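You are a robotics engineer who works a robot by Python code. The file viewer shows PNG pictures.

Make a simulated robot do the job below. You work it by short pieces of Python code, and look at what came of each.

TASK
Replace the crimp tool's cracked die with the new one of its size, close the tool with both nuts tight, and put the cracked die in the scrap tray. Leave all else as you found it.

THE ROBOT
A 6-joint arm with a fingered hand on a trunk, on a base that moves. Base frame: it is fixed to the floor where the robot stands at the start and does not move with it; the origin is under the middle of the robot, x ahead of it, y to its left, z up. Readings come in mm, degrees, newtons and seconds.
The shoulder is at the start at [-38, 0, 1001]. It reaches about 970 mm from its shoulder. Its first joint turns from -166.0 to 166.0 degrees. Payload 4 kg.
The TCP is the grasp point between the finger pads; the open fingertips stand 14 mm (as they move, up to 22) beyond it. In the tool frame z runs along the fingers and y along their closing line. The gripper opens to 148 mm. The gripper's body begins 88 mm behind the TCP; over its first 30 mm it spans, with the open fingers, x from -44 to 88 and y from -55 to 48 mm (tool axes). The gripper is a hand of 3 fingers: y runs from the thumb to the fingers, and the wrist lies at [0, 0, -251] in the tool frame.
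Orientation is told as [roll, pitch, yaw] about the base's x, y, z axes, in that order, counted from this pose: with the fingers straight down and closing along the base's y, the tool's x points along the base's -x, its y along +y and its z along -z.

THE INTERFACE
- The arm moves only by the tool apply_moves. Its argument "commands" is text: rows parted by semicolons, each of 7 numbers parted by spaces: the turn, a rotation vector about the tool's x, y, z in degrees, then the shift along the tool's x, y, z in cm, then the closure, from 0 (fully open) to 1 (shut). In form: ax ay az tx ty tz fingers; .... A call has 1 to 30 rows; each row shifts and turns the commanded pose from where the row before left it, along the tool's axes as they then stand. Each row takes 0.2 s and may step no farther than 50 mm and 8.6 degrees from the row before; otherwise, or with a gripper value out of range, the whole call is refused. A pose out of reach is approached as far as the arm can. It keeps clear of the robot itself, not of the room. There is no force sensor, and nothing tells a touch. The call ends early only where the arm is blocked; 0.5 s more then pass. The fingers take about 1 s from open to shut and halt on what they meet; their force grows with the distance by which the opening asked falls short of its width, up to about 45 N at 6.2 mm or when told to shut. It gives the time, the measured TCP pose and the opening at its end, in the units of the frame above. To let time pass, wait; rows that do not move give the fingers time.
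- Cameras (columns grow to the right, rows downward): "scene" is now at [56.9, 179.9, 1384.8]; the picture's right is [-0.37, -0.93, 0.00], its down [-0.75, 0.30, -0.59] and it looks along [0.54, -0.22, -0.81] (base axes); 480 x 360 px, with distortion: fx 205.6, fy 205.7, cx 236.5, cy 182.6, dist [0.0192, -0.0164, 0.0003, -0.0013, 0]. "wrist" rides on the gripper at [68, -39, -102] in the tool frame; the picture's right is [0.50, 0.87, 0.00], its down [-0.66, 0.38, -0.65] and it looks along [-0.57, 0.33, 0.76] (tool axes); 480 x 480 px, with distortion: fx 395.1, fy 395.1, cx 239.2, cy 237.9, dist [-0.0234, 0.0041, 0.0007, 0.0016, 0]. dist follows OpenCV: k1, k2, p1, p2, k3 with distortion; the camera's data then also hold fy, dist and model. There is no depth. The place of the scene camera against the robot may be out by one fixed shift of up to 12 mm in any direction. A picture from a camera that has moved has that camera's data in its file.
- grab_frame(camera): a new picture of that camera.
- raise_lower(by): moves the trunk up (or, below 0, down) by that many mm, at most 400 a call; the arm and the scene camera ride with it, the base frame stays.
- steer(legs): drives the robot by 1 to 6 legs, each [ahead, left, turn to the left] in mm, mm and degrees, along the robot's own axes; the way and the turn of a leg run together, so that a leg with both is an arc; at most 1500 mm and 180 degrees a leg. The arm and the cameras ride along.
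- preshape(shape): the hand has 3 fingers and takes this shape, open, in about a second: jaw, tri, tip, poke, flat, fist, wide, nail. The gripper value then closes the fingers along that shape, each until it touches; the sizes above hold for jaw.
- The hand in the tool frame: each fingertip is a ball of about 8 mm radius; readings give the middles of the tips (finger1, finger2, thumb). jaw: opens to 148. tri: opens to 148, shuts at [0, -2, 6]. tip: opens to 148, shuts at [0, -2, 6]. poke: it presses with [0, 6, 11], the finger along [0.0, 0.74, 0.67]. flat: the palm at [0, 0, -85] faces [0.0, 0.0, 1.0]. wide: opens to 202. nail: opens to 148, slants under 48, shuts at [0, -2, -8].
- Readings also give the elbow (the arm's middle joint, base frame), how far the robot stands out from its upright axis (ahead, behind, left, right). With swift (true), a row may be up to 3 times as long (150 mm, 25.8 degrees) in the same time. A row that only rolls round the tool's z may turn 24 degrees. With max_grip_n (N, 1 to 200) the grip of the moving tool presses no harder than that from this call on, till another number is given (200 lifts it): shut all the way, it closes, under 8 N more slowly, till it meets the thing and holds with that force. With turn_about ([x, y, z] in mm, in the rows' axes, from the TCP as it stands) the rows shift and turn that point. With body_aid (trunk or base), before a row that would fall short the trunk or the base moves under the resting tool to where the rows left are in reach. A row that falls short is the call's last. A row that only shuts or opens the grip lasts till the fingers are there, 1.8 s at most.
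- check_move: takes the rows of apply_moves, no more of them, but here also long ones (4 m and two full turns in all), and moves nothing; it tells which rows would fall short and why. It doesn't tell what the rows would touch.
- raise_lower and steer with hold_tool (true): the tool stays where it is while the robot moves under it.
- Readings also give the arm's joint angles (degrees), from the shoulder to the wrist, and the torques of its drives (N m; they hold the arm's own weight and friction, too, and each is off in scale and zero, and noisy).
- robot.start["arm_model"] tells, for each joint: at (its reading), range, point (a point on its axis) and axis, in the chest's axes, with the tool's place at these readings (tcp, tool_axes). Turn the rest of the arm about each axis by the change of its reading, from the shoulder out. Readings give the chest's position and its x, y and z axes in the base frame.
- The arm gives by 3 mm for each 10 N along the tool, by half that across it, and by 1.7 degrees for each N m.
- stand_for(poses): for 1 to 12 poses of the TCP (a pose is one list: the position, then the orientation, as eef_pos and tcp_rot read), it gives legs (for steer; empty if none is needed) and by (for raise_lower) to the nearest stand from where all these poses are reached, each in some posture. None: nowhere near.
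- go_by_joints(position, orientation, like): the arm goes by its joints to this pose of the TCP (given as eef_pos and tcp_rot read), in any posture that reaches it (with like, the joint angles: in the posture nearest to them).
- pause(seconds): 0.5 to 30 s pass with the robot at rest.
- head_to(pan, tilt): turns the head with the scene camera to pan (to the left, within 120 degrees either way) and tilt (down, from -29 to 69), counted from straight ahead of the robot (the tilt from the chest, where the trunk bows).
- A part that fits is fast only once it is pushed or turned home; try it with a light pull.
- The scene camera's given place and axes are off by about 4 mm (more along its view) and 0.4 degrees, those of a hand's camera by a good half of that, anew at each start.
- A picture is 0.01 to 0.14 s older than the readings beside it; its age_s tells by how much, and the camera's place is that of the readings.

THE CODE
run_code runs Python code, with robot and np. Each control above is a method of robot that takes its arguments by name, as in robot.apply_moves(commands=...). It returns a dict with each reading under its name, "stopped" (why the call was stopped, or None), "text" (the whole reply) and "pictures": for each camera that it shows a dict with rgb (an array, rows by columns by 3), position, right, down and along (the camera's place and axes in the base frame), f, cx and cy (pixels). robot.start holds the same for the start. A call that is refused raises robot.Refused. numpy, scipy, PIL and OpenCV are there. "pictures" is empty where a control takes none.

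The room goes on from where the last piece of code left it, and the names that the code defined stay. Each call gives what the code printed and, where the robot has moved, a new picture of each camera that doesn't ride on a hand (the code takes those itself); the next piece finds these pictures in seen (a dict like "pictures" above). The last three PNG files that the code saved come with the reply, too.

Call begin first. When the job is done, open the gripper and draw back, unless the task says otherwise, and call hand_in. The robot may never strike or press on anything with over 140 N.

Request:
begin()

```text
The code runs in /workdir/runs/start0.
time: 0.0
eef_pos: [361.5, -220.3, 924.2]
tcp_rot: [0.0, 0.0, -0.1]
width: 147.8
shape: jaw
fingertips: [[71.0, 41.2, 5.3], [-70.7, 40.8, 6.1], [-0.3, -81.9, 6.1]]
joint angles: [31.7, 8.2, 0.0, 107.5, 7.2, 54.9, -125.4]
joint torques: [0.99, -18.04, 0.55, -8.54, 0.28, 0.07, -0.07]
elbow: [110.3, -45.7, 1345.5]
trunk travel left (down, up): [-150.0, 167.0]
robot x, y, heading: [3.2, -0.2, 0.1]
stands out: [443.0, 316.0, 353.0, 311.0]
chest position: [-67.5, -0.3, 1006.3]
chest axes: [[0.9806, 0.0, -0.196], [0.0, 1.0, 0.0], [0.196, 0.0, 0.9806]]
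head pan, tilt: [-21.9, 54.1]
at 0 s; pictures: scene
```

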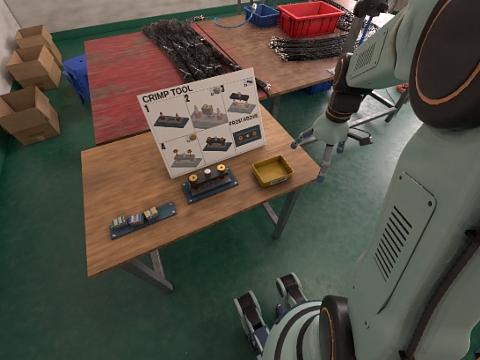

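```python
import json, cv2
from PIL import Image
print({k:v for k,v in robot.start.items() if k not in ('pictures','text')})
p=robot.start['pictures']['scene']
print({k:v for k,v in p.items() if k!='rgb'})
im=Image.fromarray(p['rgb']).crop((70,50,330,290)).resize((1300,1200),Image.LANCZOS); im.save('a.png')
r=robot.grab_frame(camera='wrist')
print(r['text'])
w=r['pictures']['wrist']
print({k:v for k,v in w.items() if k!='rgb'})
Image.fromarray(w['rgb']).resize((960,960),Image.LANCZOS).save('b.png')
```

```text
{'stopped': None, 'time': 0.0, 'eef_pos': [361.5, -220.3, 924.2], 'tcp_rot': [0.0, 0.0, -0.1], 'width': 147.8, 'shape': 'jaw', 'fingertips': [[71.0, 41.2, 5.3], [-70.7, 40.8, 6.1], [-0.3, -81.9, 6.1]], 'joint angles': [31.7, 8.2, 0.0, 107.5, 7.2, 54.9, -125.4], 'joint torques': [0.99, -18.04, 0.55, -8.54, 0.28, 0.07, -0.07], 'elbow': [110.3, -45.7, 1345.5], 'trunk travel left (down, up)': [-150.0, 167.0], 'robot x, y, heading': [3.2, -0.2, 0.1], 'stands out': [443.0, 316.0, 353.0, 311.0], 'chest position': [-67.5, -0.3, 1006.3], 'chest axes': [[0.9806, 0.0, -0.196], [0.0, 1.0, 0.0], [0.196, 0.0, 0.9806]], 'head pan, tilt': [-21.9, 54.1], 'arm_model': {'at': [31.7, 8.17, 0.0, 107.53, 7.23, 54.87, -125.38], 'range': [[-164.0, 164.0], [-84.0, 118.0], [0.0, 0.0], [2.0, 147.0], [-164.0, 164.0], [-115.0, 115.0], [-172.0, 172.0]], 'point': [[30.0, 0.0, -167.5], [30.0, 0.0, 0.0], [43.6, -8.4, 111.2], [107.3, -47.7, 365.2], [206.1, -108.8, 351.5], [386.3, -220.0, 249.6], [400.0, -220.0, 181.0]], 'axis': [[0.0, 0.0, -1.0], [0.5255, 0.8508, 0.0], [0.0, 0.0, 0.0], [0.5255, 0.8508, 0.0], [0.7667, -0.4735, -0.4336], [0.5677, 0.8154, 0.1134], [0.196, 0.0, -0.9806]], 'slides': [False, False, False, False, False, False, False], 'tcp': [435.4, -220.0, 3.8], 'tool_axes': [[-0.9806,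 -0.0001, -0.196], [0.0, 1.0, -0.0001], [0.196, 0.0, -0.9806]]}}
{'position': array([  56.9,  179.9, 1384.8]), 'right': array([-0.3727, -0.928 ,  0.    ]), 'down': array([-0.7519,  0.302 , -0.5861]), 'along': array([ 0.5438, -0.2184, -0.8103]), 'f': 205.6, 'cx': 236.5, 'cy': 182.6, 'fy': 205.7, 'dist': array([ 0.0192, -0.0164,  0.0003, -0.0013,  0.    ]), 'model': 'radial', 'age_s': 0.04}
taken
{'position': array([ 291.9, -259. , 1027.6]), 'right': array([-5.007e-01,  8.656e-01,  7.000e-04]), 'down': array([0.655 , 0.3784, 0.6541]), 'along': array([ 0.5659,  0.328 , -0.7565]), 'f': 395.1, 'cx': 239.2, 'cy': 237.9, 'fy': 395.1, 'dist': array([-0.0234,  0.0041,  0.0007,  0.0016,  0.    ]), 'model': 'radial', 'age_s': 0.043}
at 0 s; pictures: a.png, b.png
```

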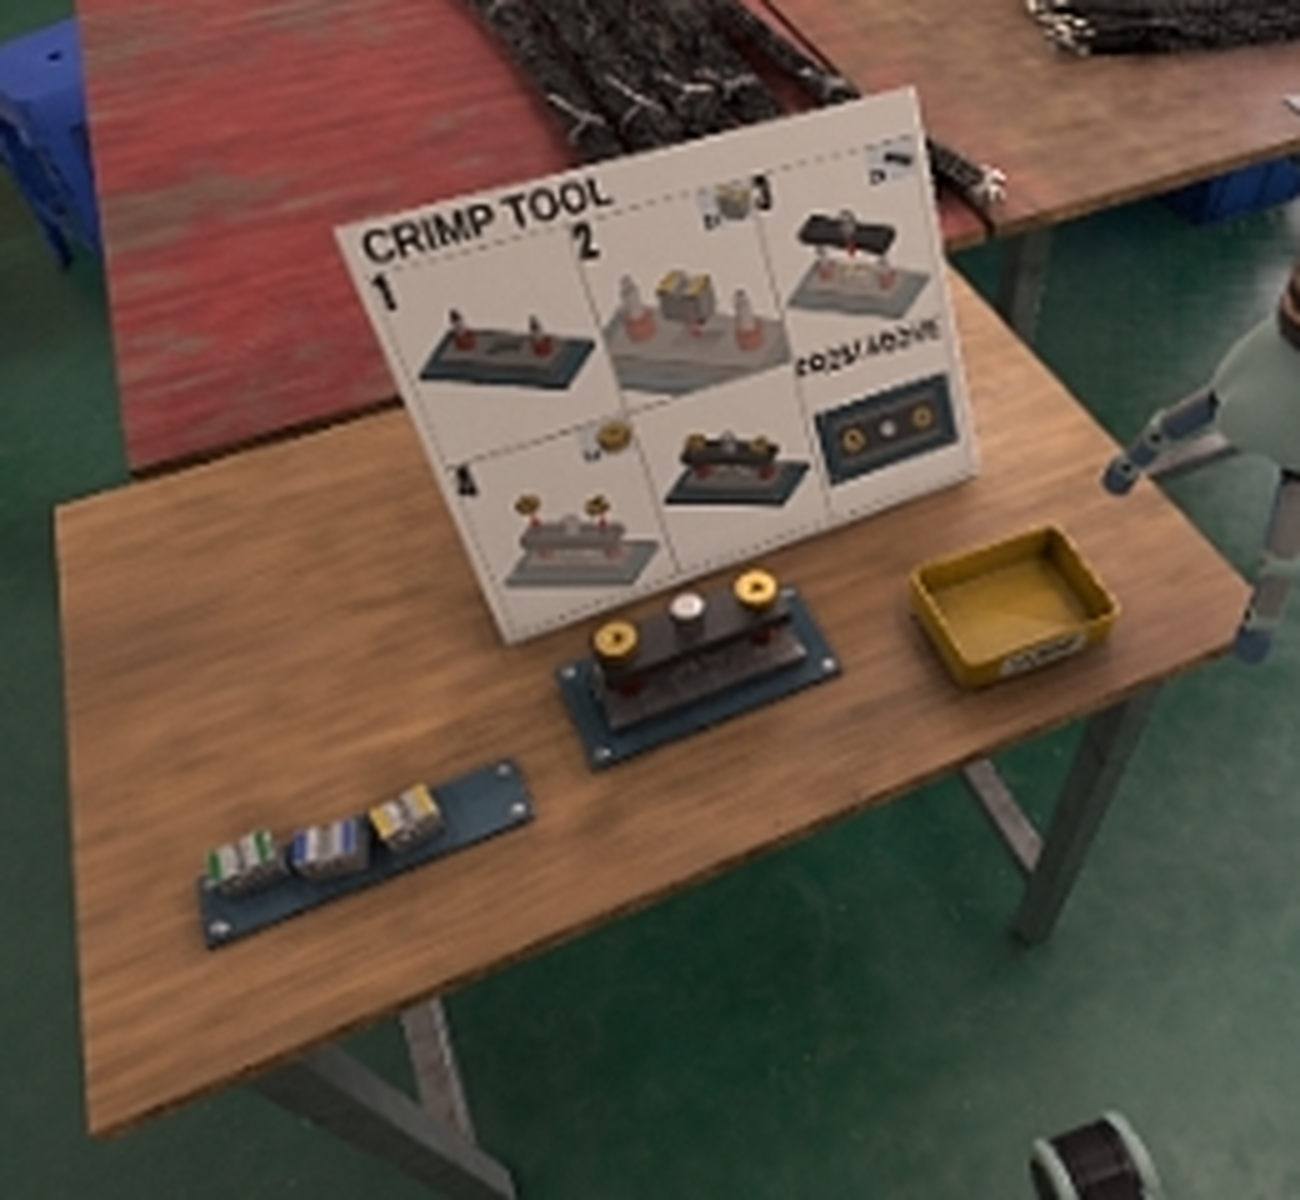

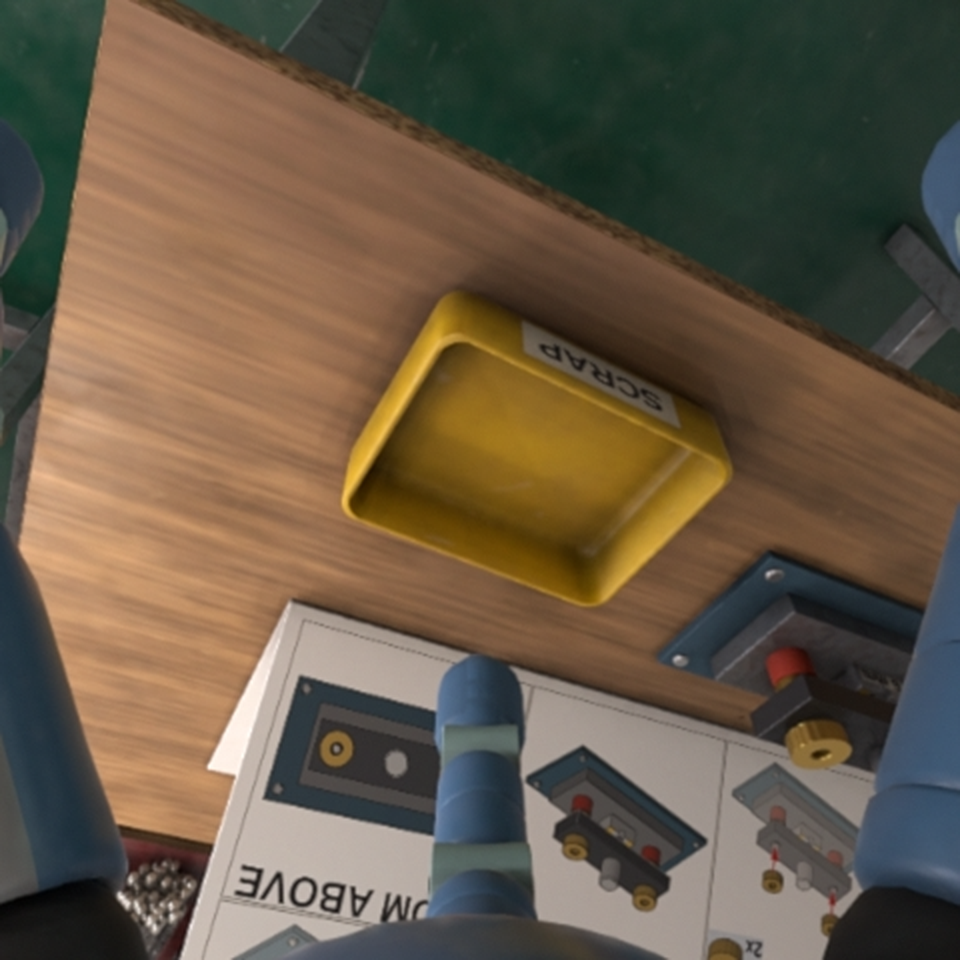

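```python
from scipy.spatial.transform import Rotation as Rot
R0=np.diag([-1.,1,-1])
def Rof(rpy): return Rot.from_euler('xyz',rpy,degrees=True).as_matrix()@R0
def rpyof(R): return Rot.from_matrix(R@R0.T).as_euler('xyz',degrees=True)
def Kof(c): return np.array([[c['f'],0,c['cx']],[0,c.get('fy',c['f']),c['cy']],[0,0,1]])
def ray(c,u,v):
    n=cv2.undistortPoints(np.array([[[u,v]]],float),Kof(c),np.array(c['dist'],float))[0,0]
    d=n[0]*np.array(c['right'])+n[1]*np.array(c['down'])+np.array(c['along'])
    return np.array(c['position'],float),d/np.linalg.norm(d)
def onz(c,u,v,z):
    o,d=ray(c,u,v); return o+d*(z-o[2])/d[2]
def proj(c,P):
    P=np.atleast_2d(np.array(P,float))-c['position']
    Q=np.stack([P@c['right'],P@c['down'],P@c['along']],1)
    uv,_=cv2.projectPoints(Q,np.zeros(3),np.zeros(3),Kof(c),np.array(c['dist'],float))
    return uv[:,0]
def tri(obs):
    A=np.zeros((3,3));b=np.zeros(3);rs=[]
    for c,u,v in obs:
        o,d=ray(c,u,v);M=np.eye(3)-np.outer(d,d);A+=M;b+=M@o;rs.append((o,M))
    P=np.linalg.solve(A,b)
    return P,[round(float(np.linalg.norm(M@(P-o))),2) for o,M in rs]
np.set_printoptions(precision=2,suppress=True,linewidth=160)
S0=p;W0=w
def sc(x,y): return (70+(x+.5)/5-.5,50+(y+.5)/5-.5)
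def wc(x,y): return ((x+.5)/2-.5,(y+.5)/2-.5)
print('nut',tri([(S0,*sc(757,587)),(W0,*wc(822,753))]))
print('screw fr',tri([(S0,*sc(828,664)),(W0,*wc(774,574))]))
print('screw br',tri([(S0,*sc(789,595)),(W0,*wc(680,661))]))
print('sign br',tri([(S0,*sc(978,476)),(W0,*wc(291,601))]))
print('table corner',tri([(S0,*sc(1275,630)),(W0,*wc(106,0))]))
```

```text
nut (array([510.33,  56.22, 830.54]), [1.32, 1.32])
screw fr (array([474.91,  16.59, 762.32]), [1.99, 1.99])
screw br (array([550.8,  20.1, 763.1]), [0.37, 0.37])
sign br (array([ 623.22, -182.79,  753.17]), [0.07, 0.07])
table corner (array([ 398.23, -342.22,  725.48]), [0.57, 0.57])
at 0 s; pictures: none, as the robot has not moved
```

```python
for n,(x,y,z) in dict(nutL=(616,637,830),knob=(686,606,836),nutR=(757,587,830),sFL=(602,752,762),sBL=(569,671,762),yel=(404,812,785),blu=(325,845,785),grn=(242,858,785),rk1=(219,928,762),rk2=(517,808,762),rk3=(504,769,762),signBL=(508,645,752),signBR=(978,476,752),tblL=(92,1137,752),tblBL=(55,507,752),tr1=(912,574,785),tr2=(1055,525,785),tr3=(1118,608,785),tr4=(968,660,785),edge=(1200,655,752)).items():
    print(n,onz(S0,*sc(x,y),z))
for z in (900,950,1000,1050): print(z,onz(S0,*sc(335,228),z),onz(S0,*sc(913,87),z))
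```

```text
nutL [506.22 159.16 830.  ]
knob [509.6  107.97 836.  ]
nutR [512.47  55.75 830.  ]
sFL [465.76 191.89 762.  ]
sBL [543.29 197.12 762.  ]
yel [454.33 321.71 785.  ]
blu [449.13 371.41 785.  ]
grn [459.34 420.54 785.  ]
rk1 [429.87 445.89 762.  ]
rk2 [444.12 256.13 762.  ]
rk3 [477.73 258.28 762.  ]
signBL [592.68 235.02 752.  ]
signBR [ 624.18 -183.41  752.  ]
tblL [332.02 522.72 752.  ]
tblBL [881.06 560.23 752.  ]
tr1 [517.34 -69.29 785.  ]
tr2 [ 521.75 -196.55  785.  ]
tr3 [ 429.13 -198.71  785.  ]
tr4 [427.61 -72.97 785.  ]
edge [ 386.22 -253.48  752.  ]
900 [953.95 267.52 900.  ] [ 998.31 -281.07  900.  ]
950 [861.43 258.48 950.  ] [ 901.22 -233.53  950.  ]
1000 [ 768.91  249.45 1000.  ] [ 804.13 -185.99 1000.  ]
1050 [ 676.39  240.41 1050.  ] [ 707.03 -138.44 1050.  ]
at 0 s; pictures: none, as the robot has not moved
```

```python
ST={'r':robot.start,'g':0.0}
def upd(r):
    if 'eef_pos' in r: ST['r']=r
    return r
def cur():
    r=ST['r']; return np.array(r['eef_pos'],float),Rof(r['tcp_rot'])
def rows_to(p0,Ra,p1,Rb,g,step=40,astep=8,n=None):
    rv=Rot.from_matrix(Ra.T@Rb).as_rotvec(degrees=True)
    if n is None: n=max(1,int(np.ceil(max(np.linalg.norm(p1-p0)/step,np.linalg.norm(rv)/astep))))
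    rows=[];R=Ra.copy();dR=Rot.from_rotvec(rv/n,degrees=True).as_matrix()
    for i in range(n):
        t=R.T@((p1-p0)/n)/10
        rows.append(list(rv/n)+list(t)+[g]); R=R@dR
    return rows
def fmt(rows): return '; '.join(' '.join('%.4f'%x for x in r) for r in rows)
def brief(r):
    print('t',r['time'],'pos',r['eef_pos'],'rot',r['tcp_rot'],'w',r['width'],'stopped',r['stopped'],'J',r['joint angles'])
def run(rows,**k):
    for i in range(0,len(rows),30):
        r=upd(robot.apply_moves(commands=fmt(rows[i:i+30]),**k))
        if r['stopped']: print('STOPPED',r['text']);break
    ST['g']=rows[-1][6]
    return r
def mv(pos,rpy=None,g=None,step=40,astep=8,quiet=False,**k):
    p0,Ra=cur(); Rb=Ra if rpy is None else (Rof(rpy) if np.ndim(rpy)==1 else rpy)
    g=ST['g'] if g is None else g
    r=run(rows_to(p0,Ra,np.array(pos,float),Rb,g,step,astep),**k)
    if not quiet: brief(r)
    return r
PICS={}
def snap(name,cam='wrist',scale=2,save=True,rot=False):
    c=robot.grab_frame(camera=cam)['pictures'][cam]; PICS[name]=c
    c['tcp']=cur()
    if save:
        im=Image.fromarray(c['rgb']); im=im.resize((im.width*scale,im.height*scale),Image.LANCZOS)
        if rot: im=im.rotate(180)
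        im.save(name+'.png')
    return c
Rv=Rot.from_euler('y',-22,degrees=True).as_matrix()@Rof([0,0,-30])
print(rpyof(Rv))
r=mv([430,-100,1020],[0,0,-15])
print(r['text'])
r=mv([500,30,1040],Rv)
c=snap('s1',rot=True)
```

```text
[ 11.42 -18.93 -31.91]
t 1.6 pos [428.7, -99.0, 1021.1] rot [-0.1, 0.2, -14.9] w 147.8 stopped None J [13.8, 4.8, 0.0, 93.6, 2.8, 70.9, -89.6]
time: 1.6
eef_pos: [428.7, -99.0, 1021.1]
tcp_rot: [-0.1, 0.2, -14.9]
width: 147.8
shape: jaw
fingertips: [[71.0, 41.2, 5.3], [-70.7, 40.8, 6.1], [-0.3, -81.9, 6.1]]
joint angles: [13.8, 4.8, 0.0, 93.6, 2.8, 70.9, -89.6]
joint torques: [0.89, -17.95, 0.86, -9.15, 0.32, 0.04, -0.09]
elbow: [99.7, -20.3, 1345.9]
joints allow a turn about the tool's z of: [260.0, -80.0]
trunk travel left (down, up): [-150.0, 167.0]
robot x, y, heading: [3.2, -0.2, 0.1]
stands out: [518.0, 316.0, 353.0, 260.0]
chest position: [-67.6, -0.4, 1006.3]
chest axes: [[0.9806, 0.0, -0.196], [0.0, 1.0, 0.0001], [0.196, -0.0001, 0.9806]]
head pan, tilt: [-21.9, 54.1]
t 3.0 pos [499.9, 27.5, 1040.8] rot [11.3, -18.9, -31.8] w 147.8 stopped None J [-4.3, -0.2, 0.0, 99.9, -3.3, 47.2, -54.2]
at 3 s; pictures: scene, s1.png
```

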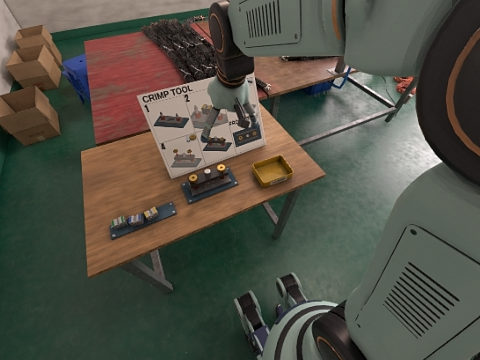

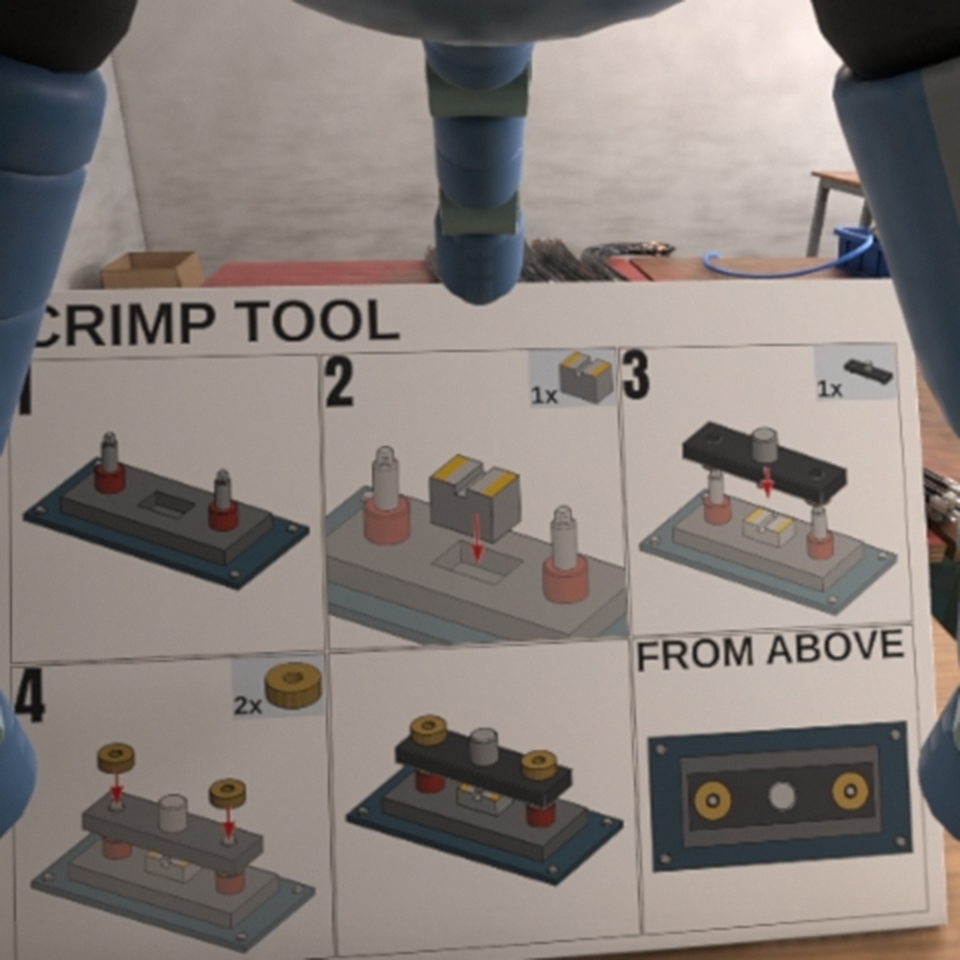

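```python
def crop(c,box,name,s=5,rot=False):
    im=Image.fromarray(c['rgb'])
    if rot: im=im.rotate(180)
    im=im.crop(box); im=im.resize((im.width*s,im.height*s),Image.BICUBIC); im.save(name+'.png')
crop(PICS['s1'],(150,165,470,330),'a',5,rot=True)
r=mv([470,108,1000],[0,0,-30])
r=mv([470,108,915],[0,0,-30])
c=snap('t1',rot=True)
```

```text
t 4.1 pos [469.9, 112.8, 1004.0] rot [0.0, -0.4, -30.3] w 147.8 stopped None J [-14.2, 11.8, 0.0, 86.5, -3.2, 70.5, -44.7]
t 5.1 pos [469.6, 105.5, 911.2] rot [0.2, 0.2, -29.9] w 147.8 stopped None J [-12.7, 16.5, 0.0, 95.0, -2.5, 57.5, -46.3]
at 5 s; pictures: scene, a.png, t1.png
```

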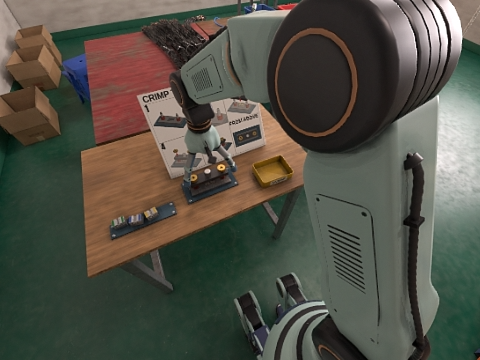

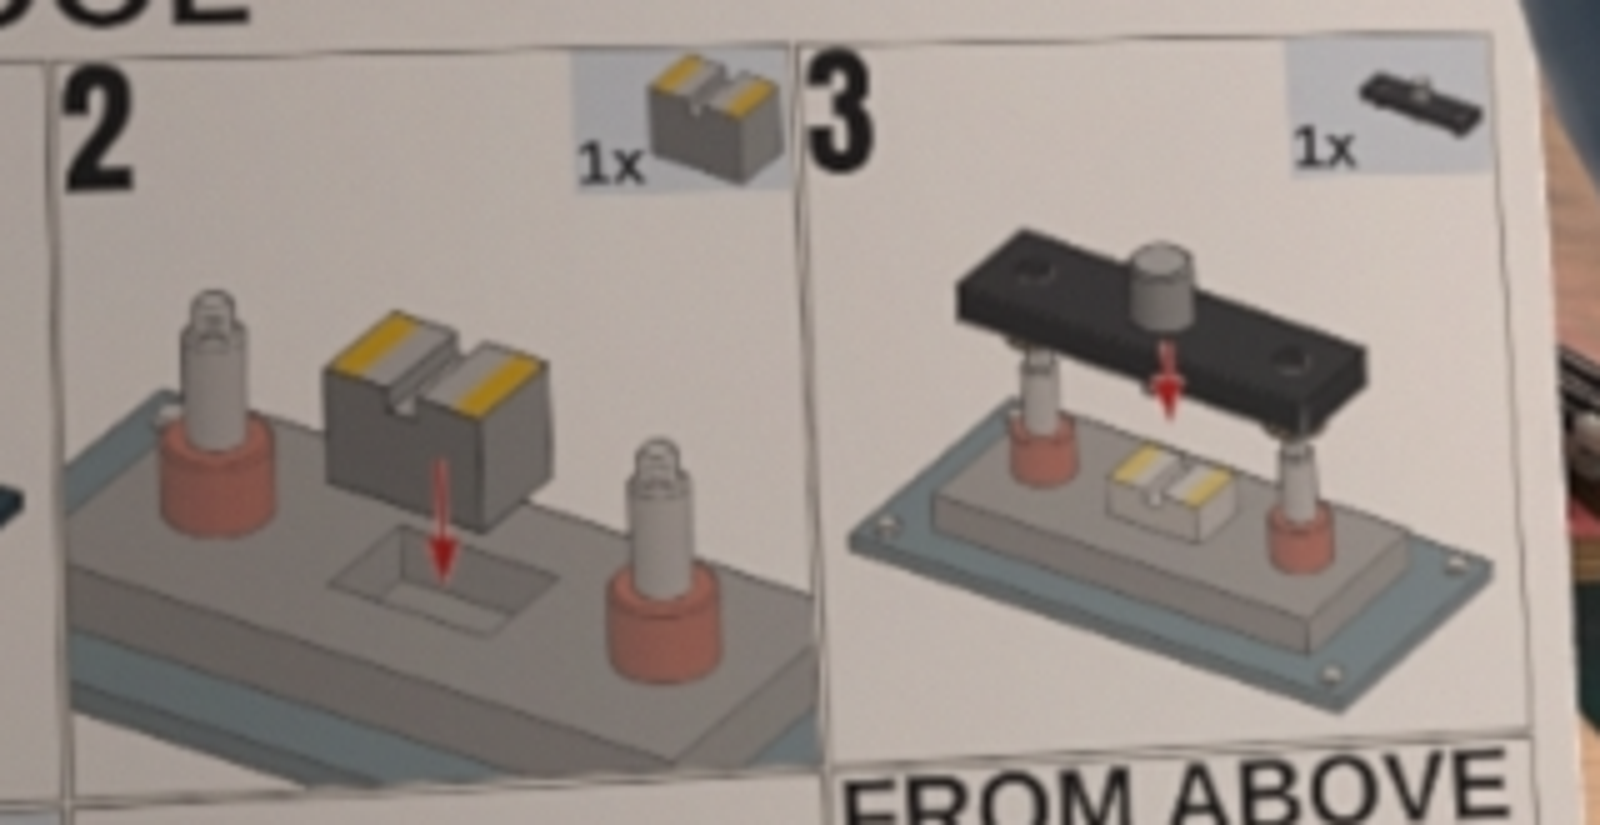

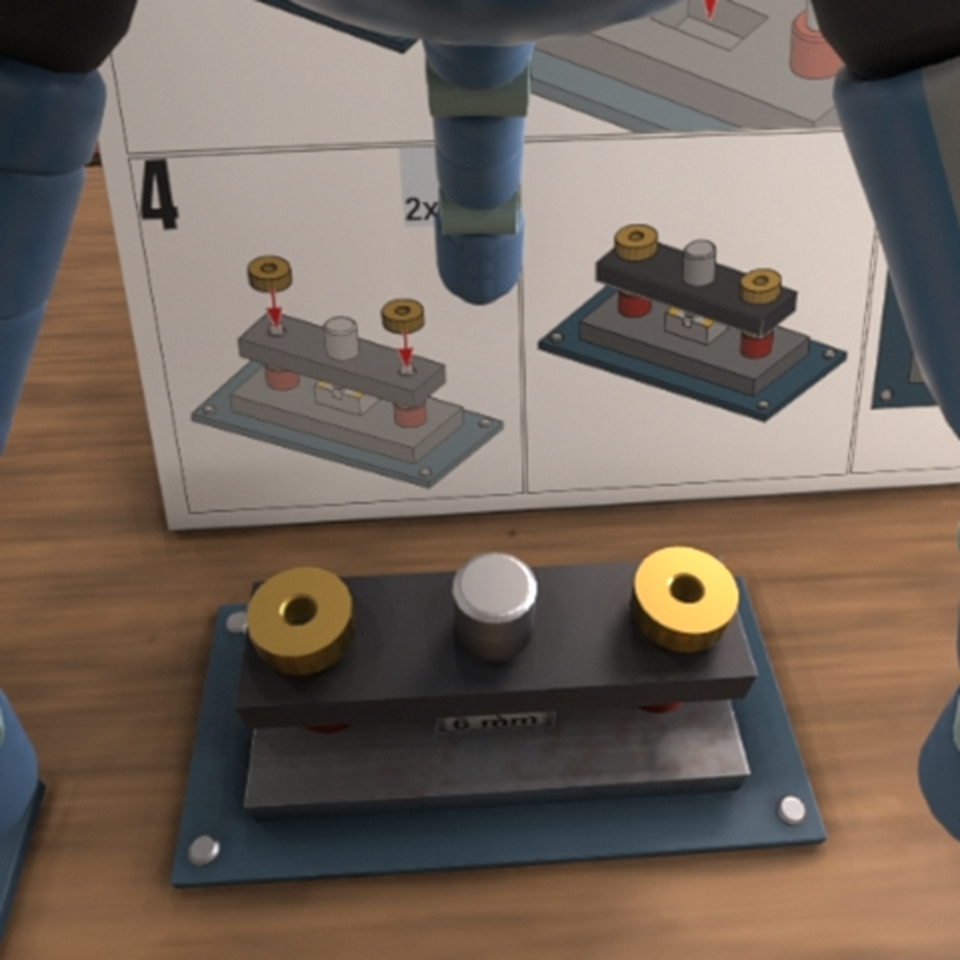

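```python
crop(PICS['t1'],(80,260,420,450),'a',4,rot=True)
print(PICS['t1']['position'])
r=upd(robot.pause(seconds=1)); print(r['text'])
r=run([[0,0,0,0,0,0,0]]); brief(r)
r=run([[0,0,0,0,0,-2,0]]); brief(r)
r=upd(robot.pause(seconds=1)); brief(r)
r=run([[0,0,0,0,0,2,0]]); brief(r)
r=upd(robot.pause(seconds=1)); brief(r)
```

```text
[ 391.8  105.4 1013.2]
time: 6.1
eef_pos: [469.6, 105.5, 911.5]
tcp_rot: [0.2, 0.2, -29.9]
width: 147.8
shape: jaw
fingertips: [[71.0, 41.2, 5.3], [-70.7, 40.8, 6.1], [-0.3, -81.9, 6.1]]
joint angles: [-12.7, 16.5, 0.0, 95.0, -2.5, 57.4, -46.3]
joint torques: [-0.74, -21.87, 0.41, -8.84, 0.33, 0.07, -0.06]
elbow: [168.7, 32.5, 1315.3]
trunk travel left (down, up): [-150.0, 167.0]
robot x, y, heading: [3.2, -0.2, 0.1]
stands out: [561.0, 316.0, 353.0, 260.0]
chest position: [-67.5, -0.3, 1006.3]
chest axes: [[0.9806, 0.0, -0.196], [0.0, 1.0, 0.0], [0.196, 0.0, 0.9806]]
head pan, tilt: [-21.9, 54.1]
t 6.3 pos [469.6, 105.5, 911.5] rot [0.2, 0.2, -29.9] w 147.8 stopped None J [-12.7, 16.5, 0.0, 95.0, -2.5, 57.4, -46.3]
t 6.9 pos [471.9, 105.9, 929.9] rot [0.2, 0.2, -29.9] w 147.8 stopped None J [-12.7, 15.4, 0.0, 93.4, -2.5, 60.2, -46.5]
t 7.9 pos [472.1, 106.1, 929.4] rot [0.2, 0.2, -29.9] w 147.8 stopped None J [-12.7, 15.4, 0.0, 93.3, -2.5, 60.2, -46.5]
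t 8.6 pos [470.9, 104.6, 911.2] rot [0.2, 0.2, -29.9] w 147.8 stopped None J [-12.4, 16.6, 0.0, 94.7, -2.5, 57.6, -46.6]
t 9.6 pos [471.0, 104.7, 911.4] rot [0.2, 0.2, -29.9] w 147.8 stopped None J [-12.5, 16.6, 0.0, 94.7, -2.5, 57.6, -46.6]
at 10 s; pictures: scene, a.png
```

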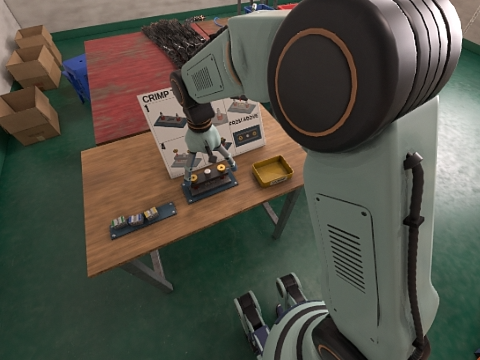

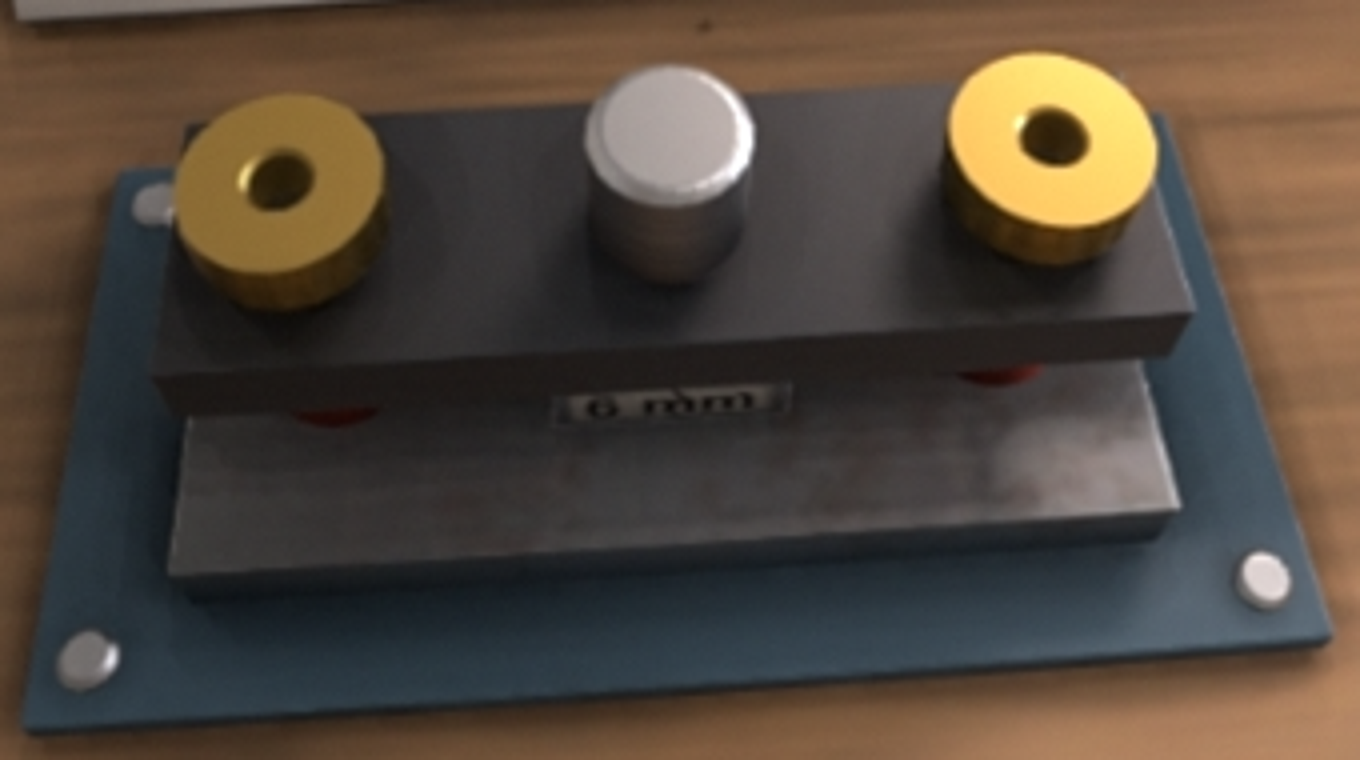

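```python
CMD={'p':np.array([471.5,104.9,909.8]),'R':Rof([0.2,0.2,-29.9])}
def run(rows,**k):
    for i in range(0,len(rows),30):
        part=[[round(float(x),4) for x in rr] for rr in rows[i:i+30]]
        r=upd(robot.apply_moves(commands=fmt(part),**k))
        for rr in part:
            CMD['p']=CMD['p']+CMD['R']@np.array(rr[3:6])*10
            CMD['R']=CMD['R']@Rot.from_rotvec(rr[:3],degrees=True).as_matrix()
        ST['g']=part[-1][6]
        if r['stopped']:
            print('STOPPED',r['text']); CMD['p'],CMD['R']=cur(); break
    return r
def brief(r):
    p_,R_=cur()
    print('t',r['time'],'pos',r['eef_pos'],'rot',r['tcp_rot'],'w',r['width'],'err',p_-CMD['p'],Rot.from_matrix(R_@CMD['R'].T).as_rotvec(degrees=True),'J',r['joint angles'],r['stopped'] or '')
def mv(pos=None,rpy=None,g=None,step=40,astep=8,quiet=False,hold=2,**k):
    p0,Ra=CMD['p'],CMD['R']; Rb=Ra if rpy is None else (Rof(rpy) if np.ndim(rpy)==1 else rpy)
    pos=p0 if pos is None else np.array(pos,float)
    g=ST['g'] if g is None else g
    r=run(rows_to(p0,Ra,pos,Rb,g,step,astep)+[[0,0,0,0,0,0,g]]*hold,**k)
    if not quiet: brief(r)
    return r
r=mv([440,200,915],[0,0,-30])
r=mv([420,370,900],[0,0,-30])
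r=mv([420,370,840],[0,0,-30])
c=snap('r1',rot=True)
```

```text
t 10.6 pos [440.3, 200.2, 913.6] rot [0.1, -0.1, -29.9] w 147.8 err [ 0.3  0.2 -1.4] [ 0.04 -0.14  0.1 ] J [-24.8, 16.8, 0.0, 95.0, -5.6, 57.9, -32.8] 
t 12.2 pos [419.0, 369.7, 899.3] rot [0.1, 0.0, -29.9] w 147.8 err [-1.  -0.3 -0.7] [ 0.09 -0.05  0.1 ] J [-41.4, 29.7, 0.0, 78.3, -8.3, 63.6, -15.5] 
t 13.0 pos [419.4, 370.5, 842.0] rot [0.1, 0.0, -29.8] w 147.8 err [-0.6  0.5  2. ] [ 0.09 -0.05  0.2 ] J [-40.8, 33.5, 0.0, 81.7, -8.8, 56.4, -15.0]
at 13 s; pictures: scene, r1.png
```

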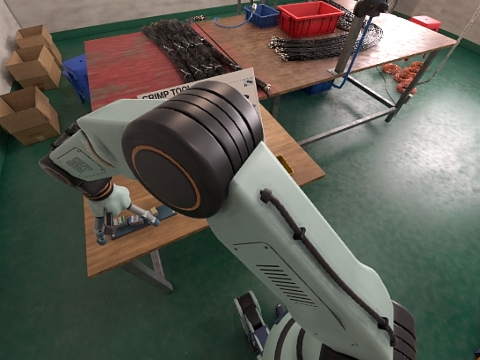

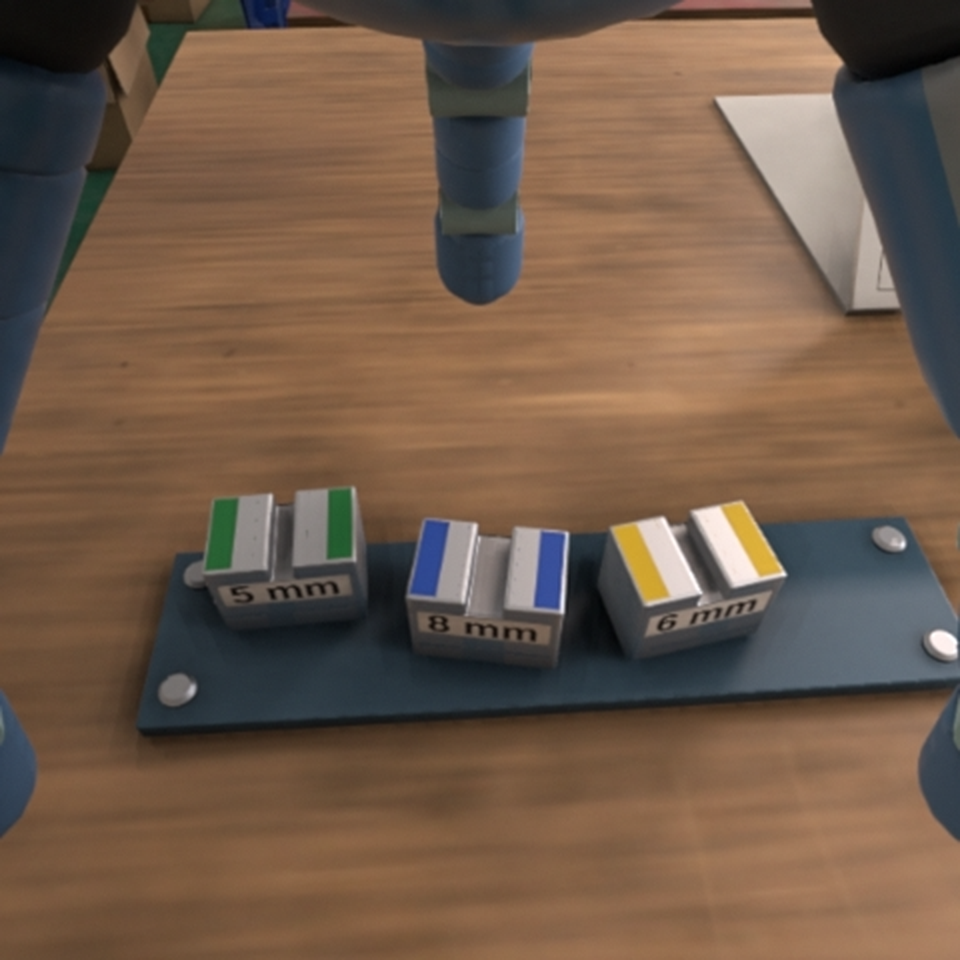

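```python
r=mv([440,322,860],[0,0,-30])
for sh in ['jaw','tri','tip','nail']:
    r=upd(robot.preshape(shape=sh)); print(sh,r['width'],r['fingertips'])
    for g in (0.5,0.65,0.75,0.85,1.0):
        r=run([[0,0,0,0,0,0,g]]*2); print('  ',g,r['width'],r['fingertips'])
        if g==0.75: snap('sh_'+sh,rot=True,save=False)
    r=run([[0,0,0,0,0,0,0]])
ims=[np.rot90(PICS['sh_'+s]['rgb'],2) for s in ['jaw','tri','tip','nail']]
Image.fromarray(np.vstack([np.hstack(ims[:2]),np.hstack(ims[2:])])).resize((1440,1440),Image.BICUBIC).save('a.png')
brief(r)
```

```text
t 13.9 pos [439.1, 321.4, 861.5] rot [0.2, 0.0, -29.9] w 147.8 err [-0.9 -0.6  1.5] [ 0.17 -0.1   0.1 ] J [-35.7, 29.4, 0.0, 84.4, -7.7, 57.0, -20.8] 
jaw 147.8 [[71.0, 41.2, 5.3], [-70.7, 40.8, 6.1], [-0.3, -81.9, 6.1]]
   0.5 73.2 [[39.1, 22.0, 6.0], [-38.8, 22.2, 5.9], [0.3, -45.4, 5.8]]
   0.65 50.4 [[29.0, 16.7, 6.0], [-28.3, 16.6, 5.7], [-0.2, -33.8, 6.3]]
   0.75 37.8 [[22.0, 12.9, 5.6], [-21.8, 13.6, 5.7], [-0.2, -27.5, 4.6]]
   0.85 22.7 [[16.3, 8.2, 6.2], [-15.8, 9.9, 6.2], [0.2, -19.0, 7.1]]
   1.0 0.1 [[4.9, 3.4, 4.7], [-5.2, 3.0, 5.1], [-0.3, -5.0, 5.1]]
tri 146.8 [[71.7, 41.4, 5.9], [-71.4, 41.5, 5.7], [0.1, -81.8, 6.2]]
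   0.5 74.1 [[38.2, 21.9, 5.8], [-39.1, 21.7, 6.0], [-0.3, -46.0, 5.6]]
   0.65 50.9 [[29.2, 17.0, 5.4], [-28.5, 16.9, 6.1], [-0.8, -34.5, 6.0]]
   0.75 36.3 [[22.1, 12.7, 5.7], [-21.4, 13.1, 4.6], [-0.2, -26.8, 6.0]]
   0.85 21.8 [[16.2, 9.3, 6.1], [-15.9, 8.7, 4.6], [0.3, -19.2, 5.6]]
   1.0 0.0 [[5.2, 3.9, 5.7], [-4.7, 3.5, 5.2], [0.4, -3.8, 6.5]]
tip 147.7 [[69.5, 39.3, 6.3], [-70.9, 41.5, 6.0], [0.5, -81.6, 5.2]]
   0.5 73.9 [[39.3, 23.1, 6.1], [-37.6, 22.8, 4.7], [0.7, -44.7, 6.4]]
   0.65 51.8 [[28.9, 17.2, 5.4], [-29.3, 17.4, 5.8], [0.0, -35.2, 6.3]]
   0.75 35.1 [[21.8, 13.4, 6.2], [-21.8, 13.2, 6.0], [0.5, -25.8, 6.6]]
   0.85 20.9 [[16.0, 9.1, 5.7], [-15.7, 9.7, 5.6], [-0.2, -19.0, 5.9]]
   1.0 0.2 [[4.7, 3.9, 5.0], [-5.0, 4.5, 6.0], [0.2, -4.5, 5.0]]
nail 147.4 [[71.0, 42.2, 5.5], [-71.0, 41.7, 6.2], [0.3, -82.5, 6.1]]
   0.5 72.2 [[36.7, 21.0, 6.2], [-37.4, 22.0, 6.4], [0.2, -45.3, 6.6]]
   0.65 51.3 [[27.4, 17.1, -6.2], [-28.5, 16.0, -6.4], [0.5, -34.6, -6.1]]
   0.75 38.1 [[23.0, 14.0, -8.1], [-23.1, 13.8, -7.5], [0.0, -26.1, -8.2]]
   0.85 19.8 [[15.8, 9.0, -8.5], [-15.3, 8.8, -8.3], [0.0, -19.1, -7.5]]
   1.0 0.0 [[6.2, 3.6, -9.6], [-5.5, 2.9, -9.6], [-0.1, -5.6, -8.5]]
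t 53.2 pos [439.1, 321.4, 861.6] rot [0.2, 0.0, -29.9] w 144.7 err [-0.9 -0.6  1.6] [ 0.17 -0.1   0.1 ] J [-35.8, 29.4, 0.0, 84.3, -7.8, 57.1, -20.7]
at 53 s; pictures: scene, a.png
```

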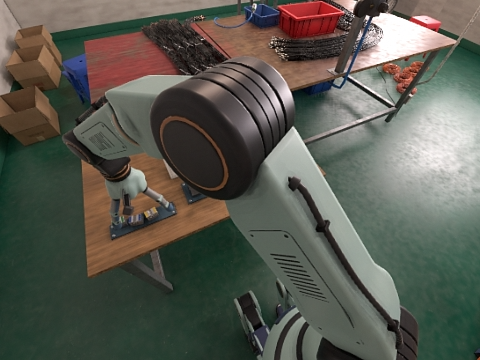

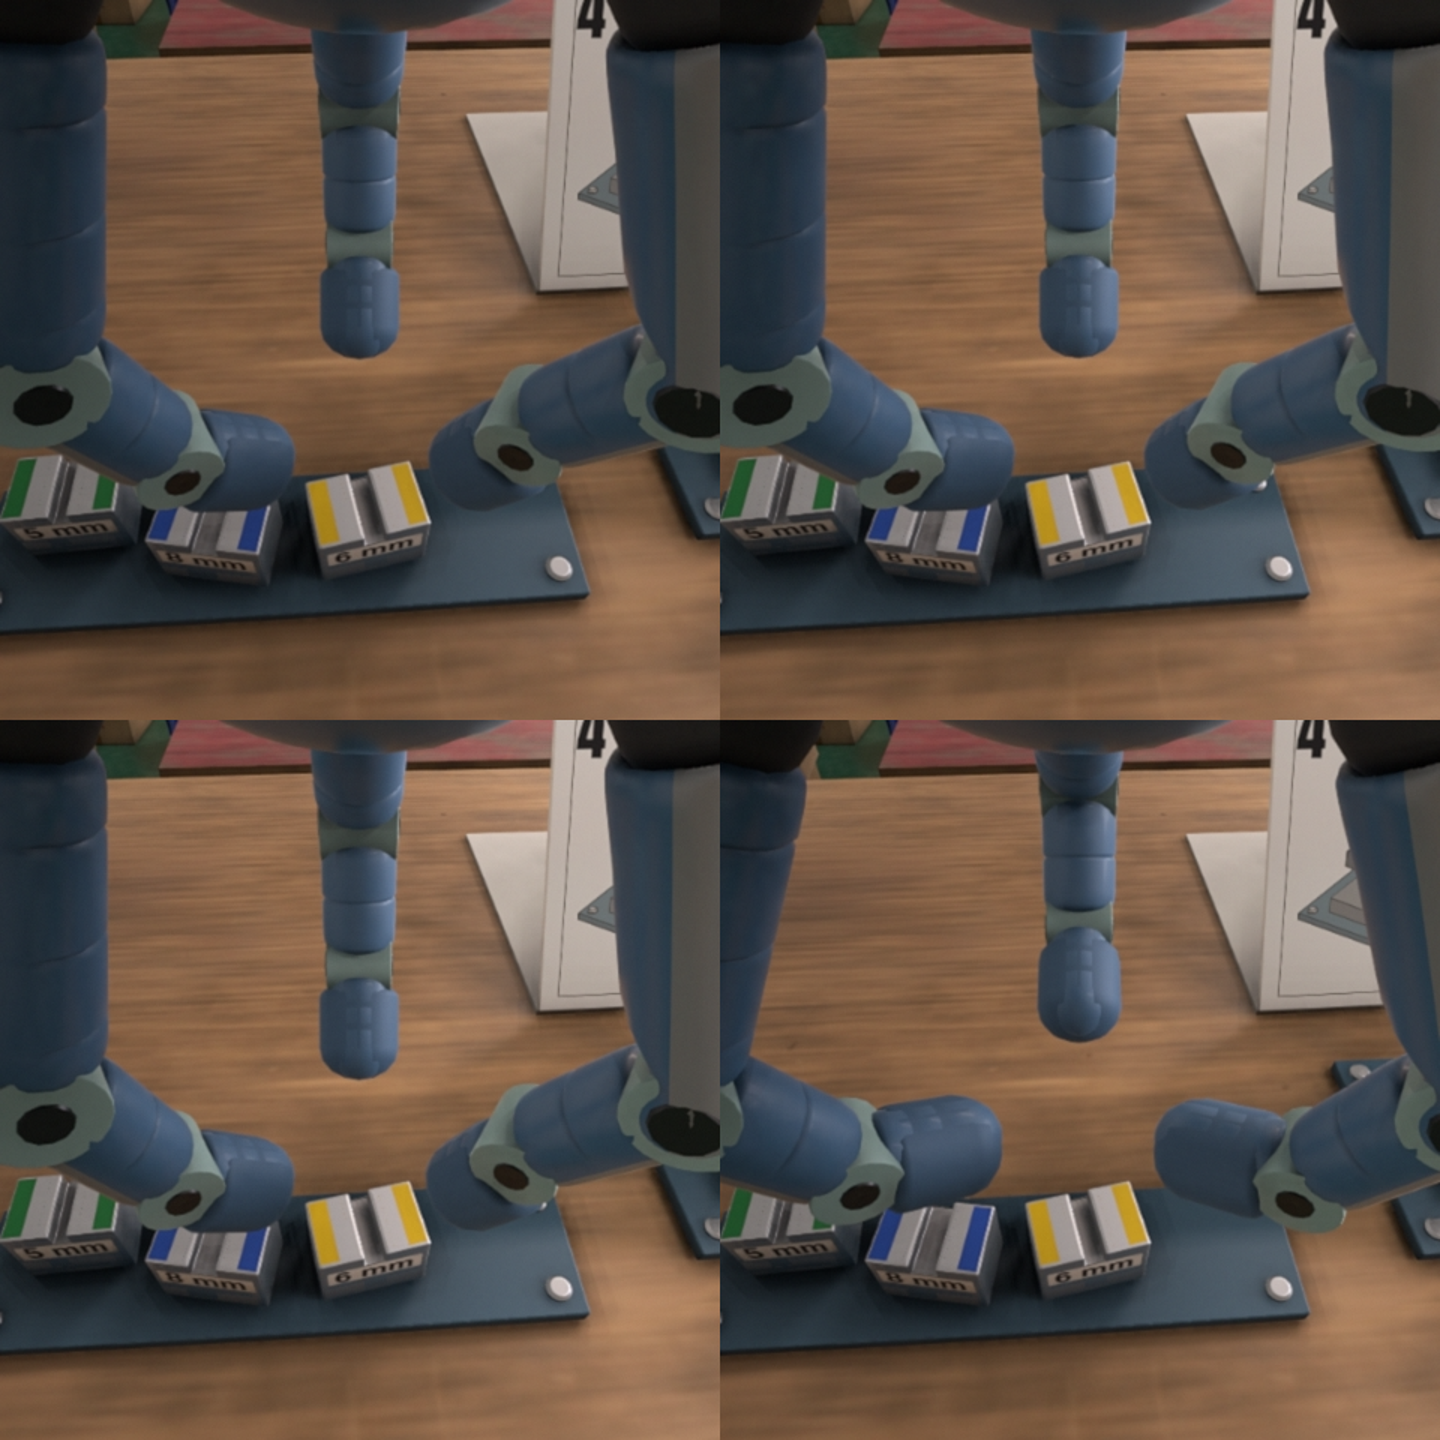

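```python
r=upd(robot.preshape(shape='jaw'))
r=mv([470,250,900],[0,0,-30],g=0)
r=mv([510,108,880],[0,0,-30])
names=[]
for yaw in (-30,30,85,-90,-150,-210):
    if yaw==-90: mv(None,[0,0,0],quiet=True,astep=20)
    r=mv([510,108,880],[0,0,yaw],astep=20,hold=3)
    snap('c%d'%yaw,save=False); names.append('c%d'%yaw)
def sheet(names,fn,cols=3,s=1.2,rot=True):
    ims=[np.rot90(PICS[n]['rgb'],2) if rot else PICS[n]['rgb'] for n in names]
    while len(ims)%cols: ims.append(np.zeros_like(ims[0]))
    im=np.vstack([np.hstack(ims[i:i+cols]) for i in range(0,len(ims),cols)])
    Image.fromarray(im).resize((int(im.shape[1]*s),int(im.shape[0]*s)),Image.BICUBIC).save(fn+'.png')
sheet(names,'a')
```

```text
t 55.4 pos [468.5, 250.8, 899.3] rot [0.2, 0.0, -29.9] w 147.4 err [-1.5  0.8 -0.7] [ 0.17 -0.1   0.1 ] J [-28.2, 24.7, 0.0, 84.7, -6.0, 60.6, -29.5] 
t 56.7 pos [508.7, 110.2, 881.0] rot [0.3, 0.2, -29.8] w 147.4 err [-1.3  2.2  1. ] [0.36 0.02 0.2 ] J [-12.0, 23.7, 0.0, 88.0, -2.5, 57.1, -47.0] 
t 57.6 pos [508.8, 110.3, 881.3] rot [0.3, 0.1, -29.9] w 147.4 err [-1.2  2.3  1.3] [ 0.31 -0.06  0.1 ] J [-12.1, 23.7, 0.0, 88.0, -2.7, 57.2, -46.8] 
t 59.1 pos [508.4, 109.2, 881.0] rot [0.4, -0.1, 30.2] w 147.4 err [-1.6  1.2  1. ] [0.4  0.11 0.2 ] J [-11.9, 23.9, 0.0, 87.7, -2.5, 57.4, -107.2] 
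t 60.4 pos [509.0, 109.7, 881.3] rot [-0.1, 0.1, 85.1] w 147.4 err [-1.   1.7  1.3] [-0.11 -0.09  0.1 ] J [-12.1, 23.7, 0.0, 88.1, -2.8, 57.0, -161.7] 
t 63.7 pos [508.2, 108.9, 882.1] rot [0.1, -0.2, -90.0] w 147.4 err [-1.8  0.9  2.1] [-0.2 -0.1  0. ] J [-12.1, 23.9, 0.0, 87.6, -3.0, 57.5, 13.5] 
t 65.0 pos [507.7, 109.2, 882.0] rot [-0.2, 0.2, -149.9] w 147.4 err [-2.3  1.2  2. ] [ 0.27 -0.07  0.1 ] J [-11.9, 23.8, 0.0, 87.9, -2.5, 57.1, 72.9] 
t 66.3 pos [507.8, 109.1, 882.0] rot [-0.1, 0.2, 150.3] w 147.4 err [-2.2  1.1  2. ] [-0.01 -0.22  0.3 ] J [-12.0, 23.7, 0.0, 88.0, -2.7, 57.0, 133.0]
at 66 s; pictures: scene, a.png
```

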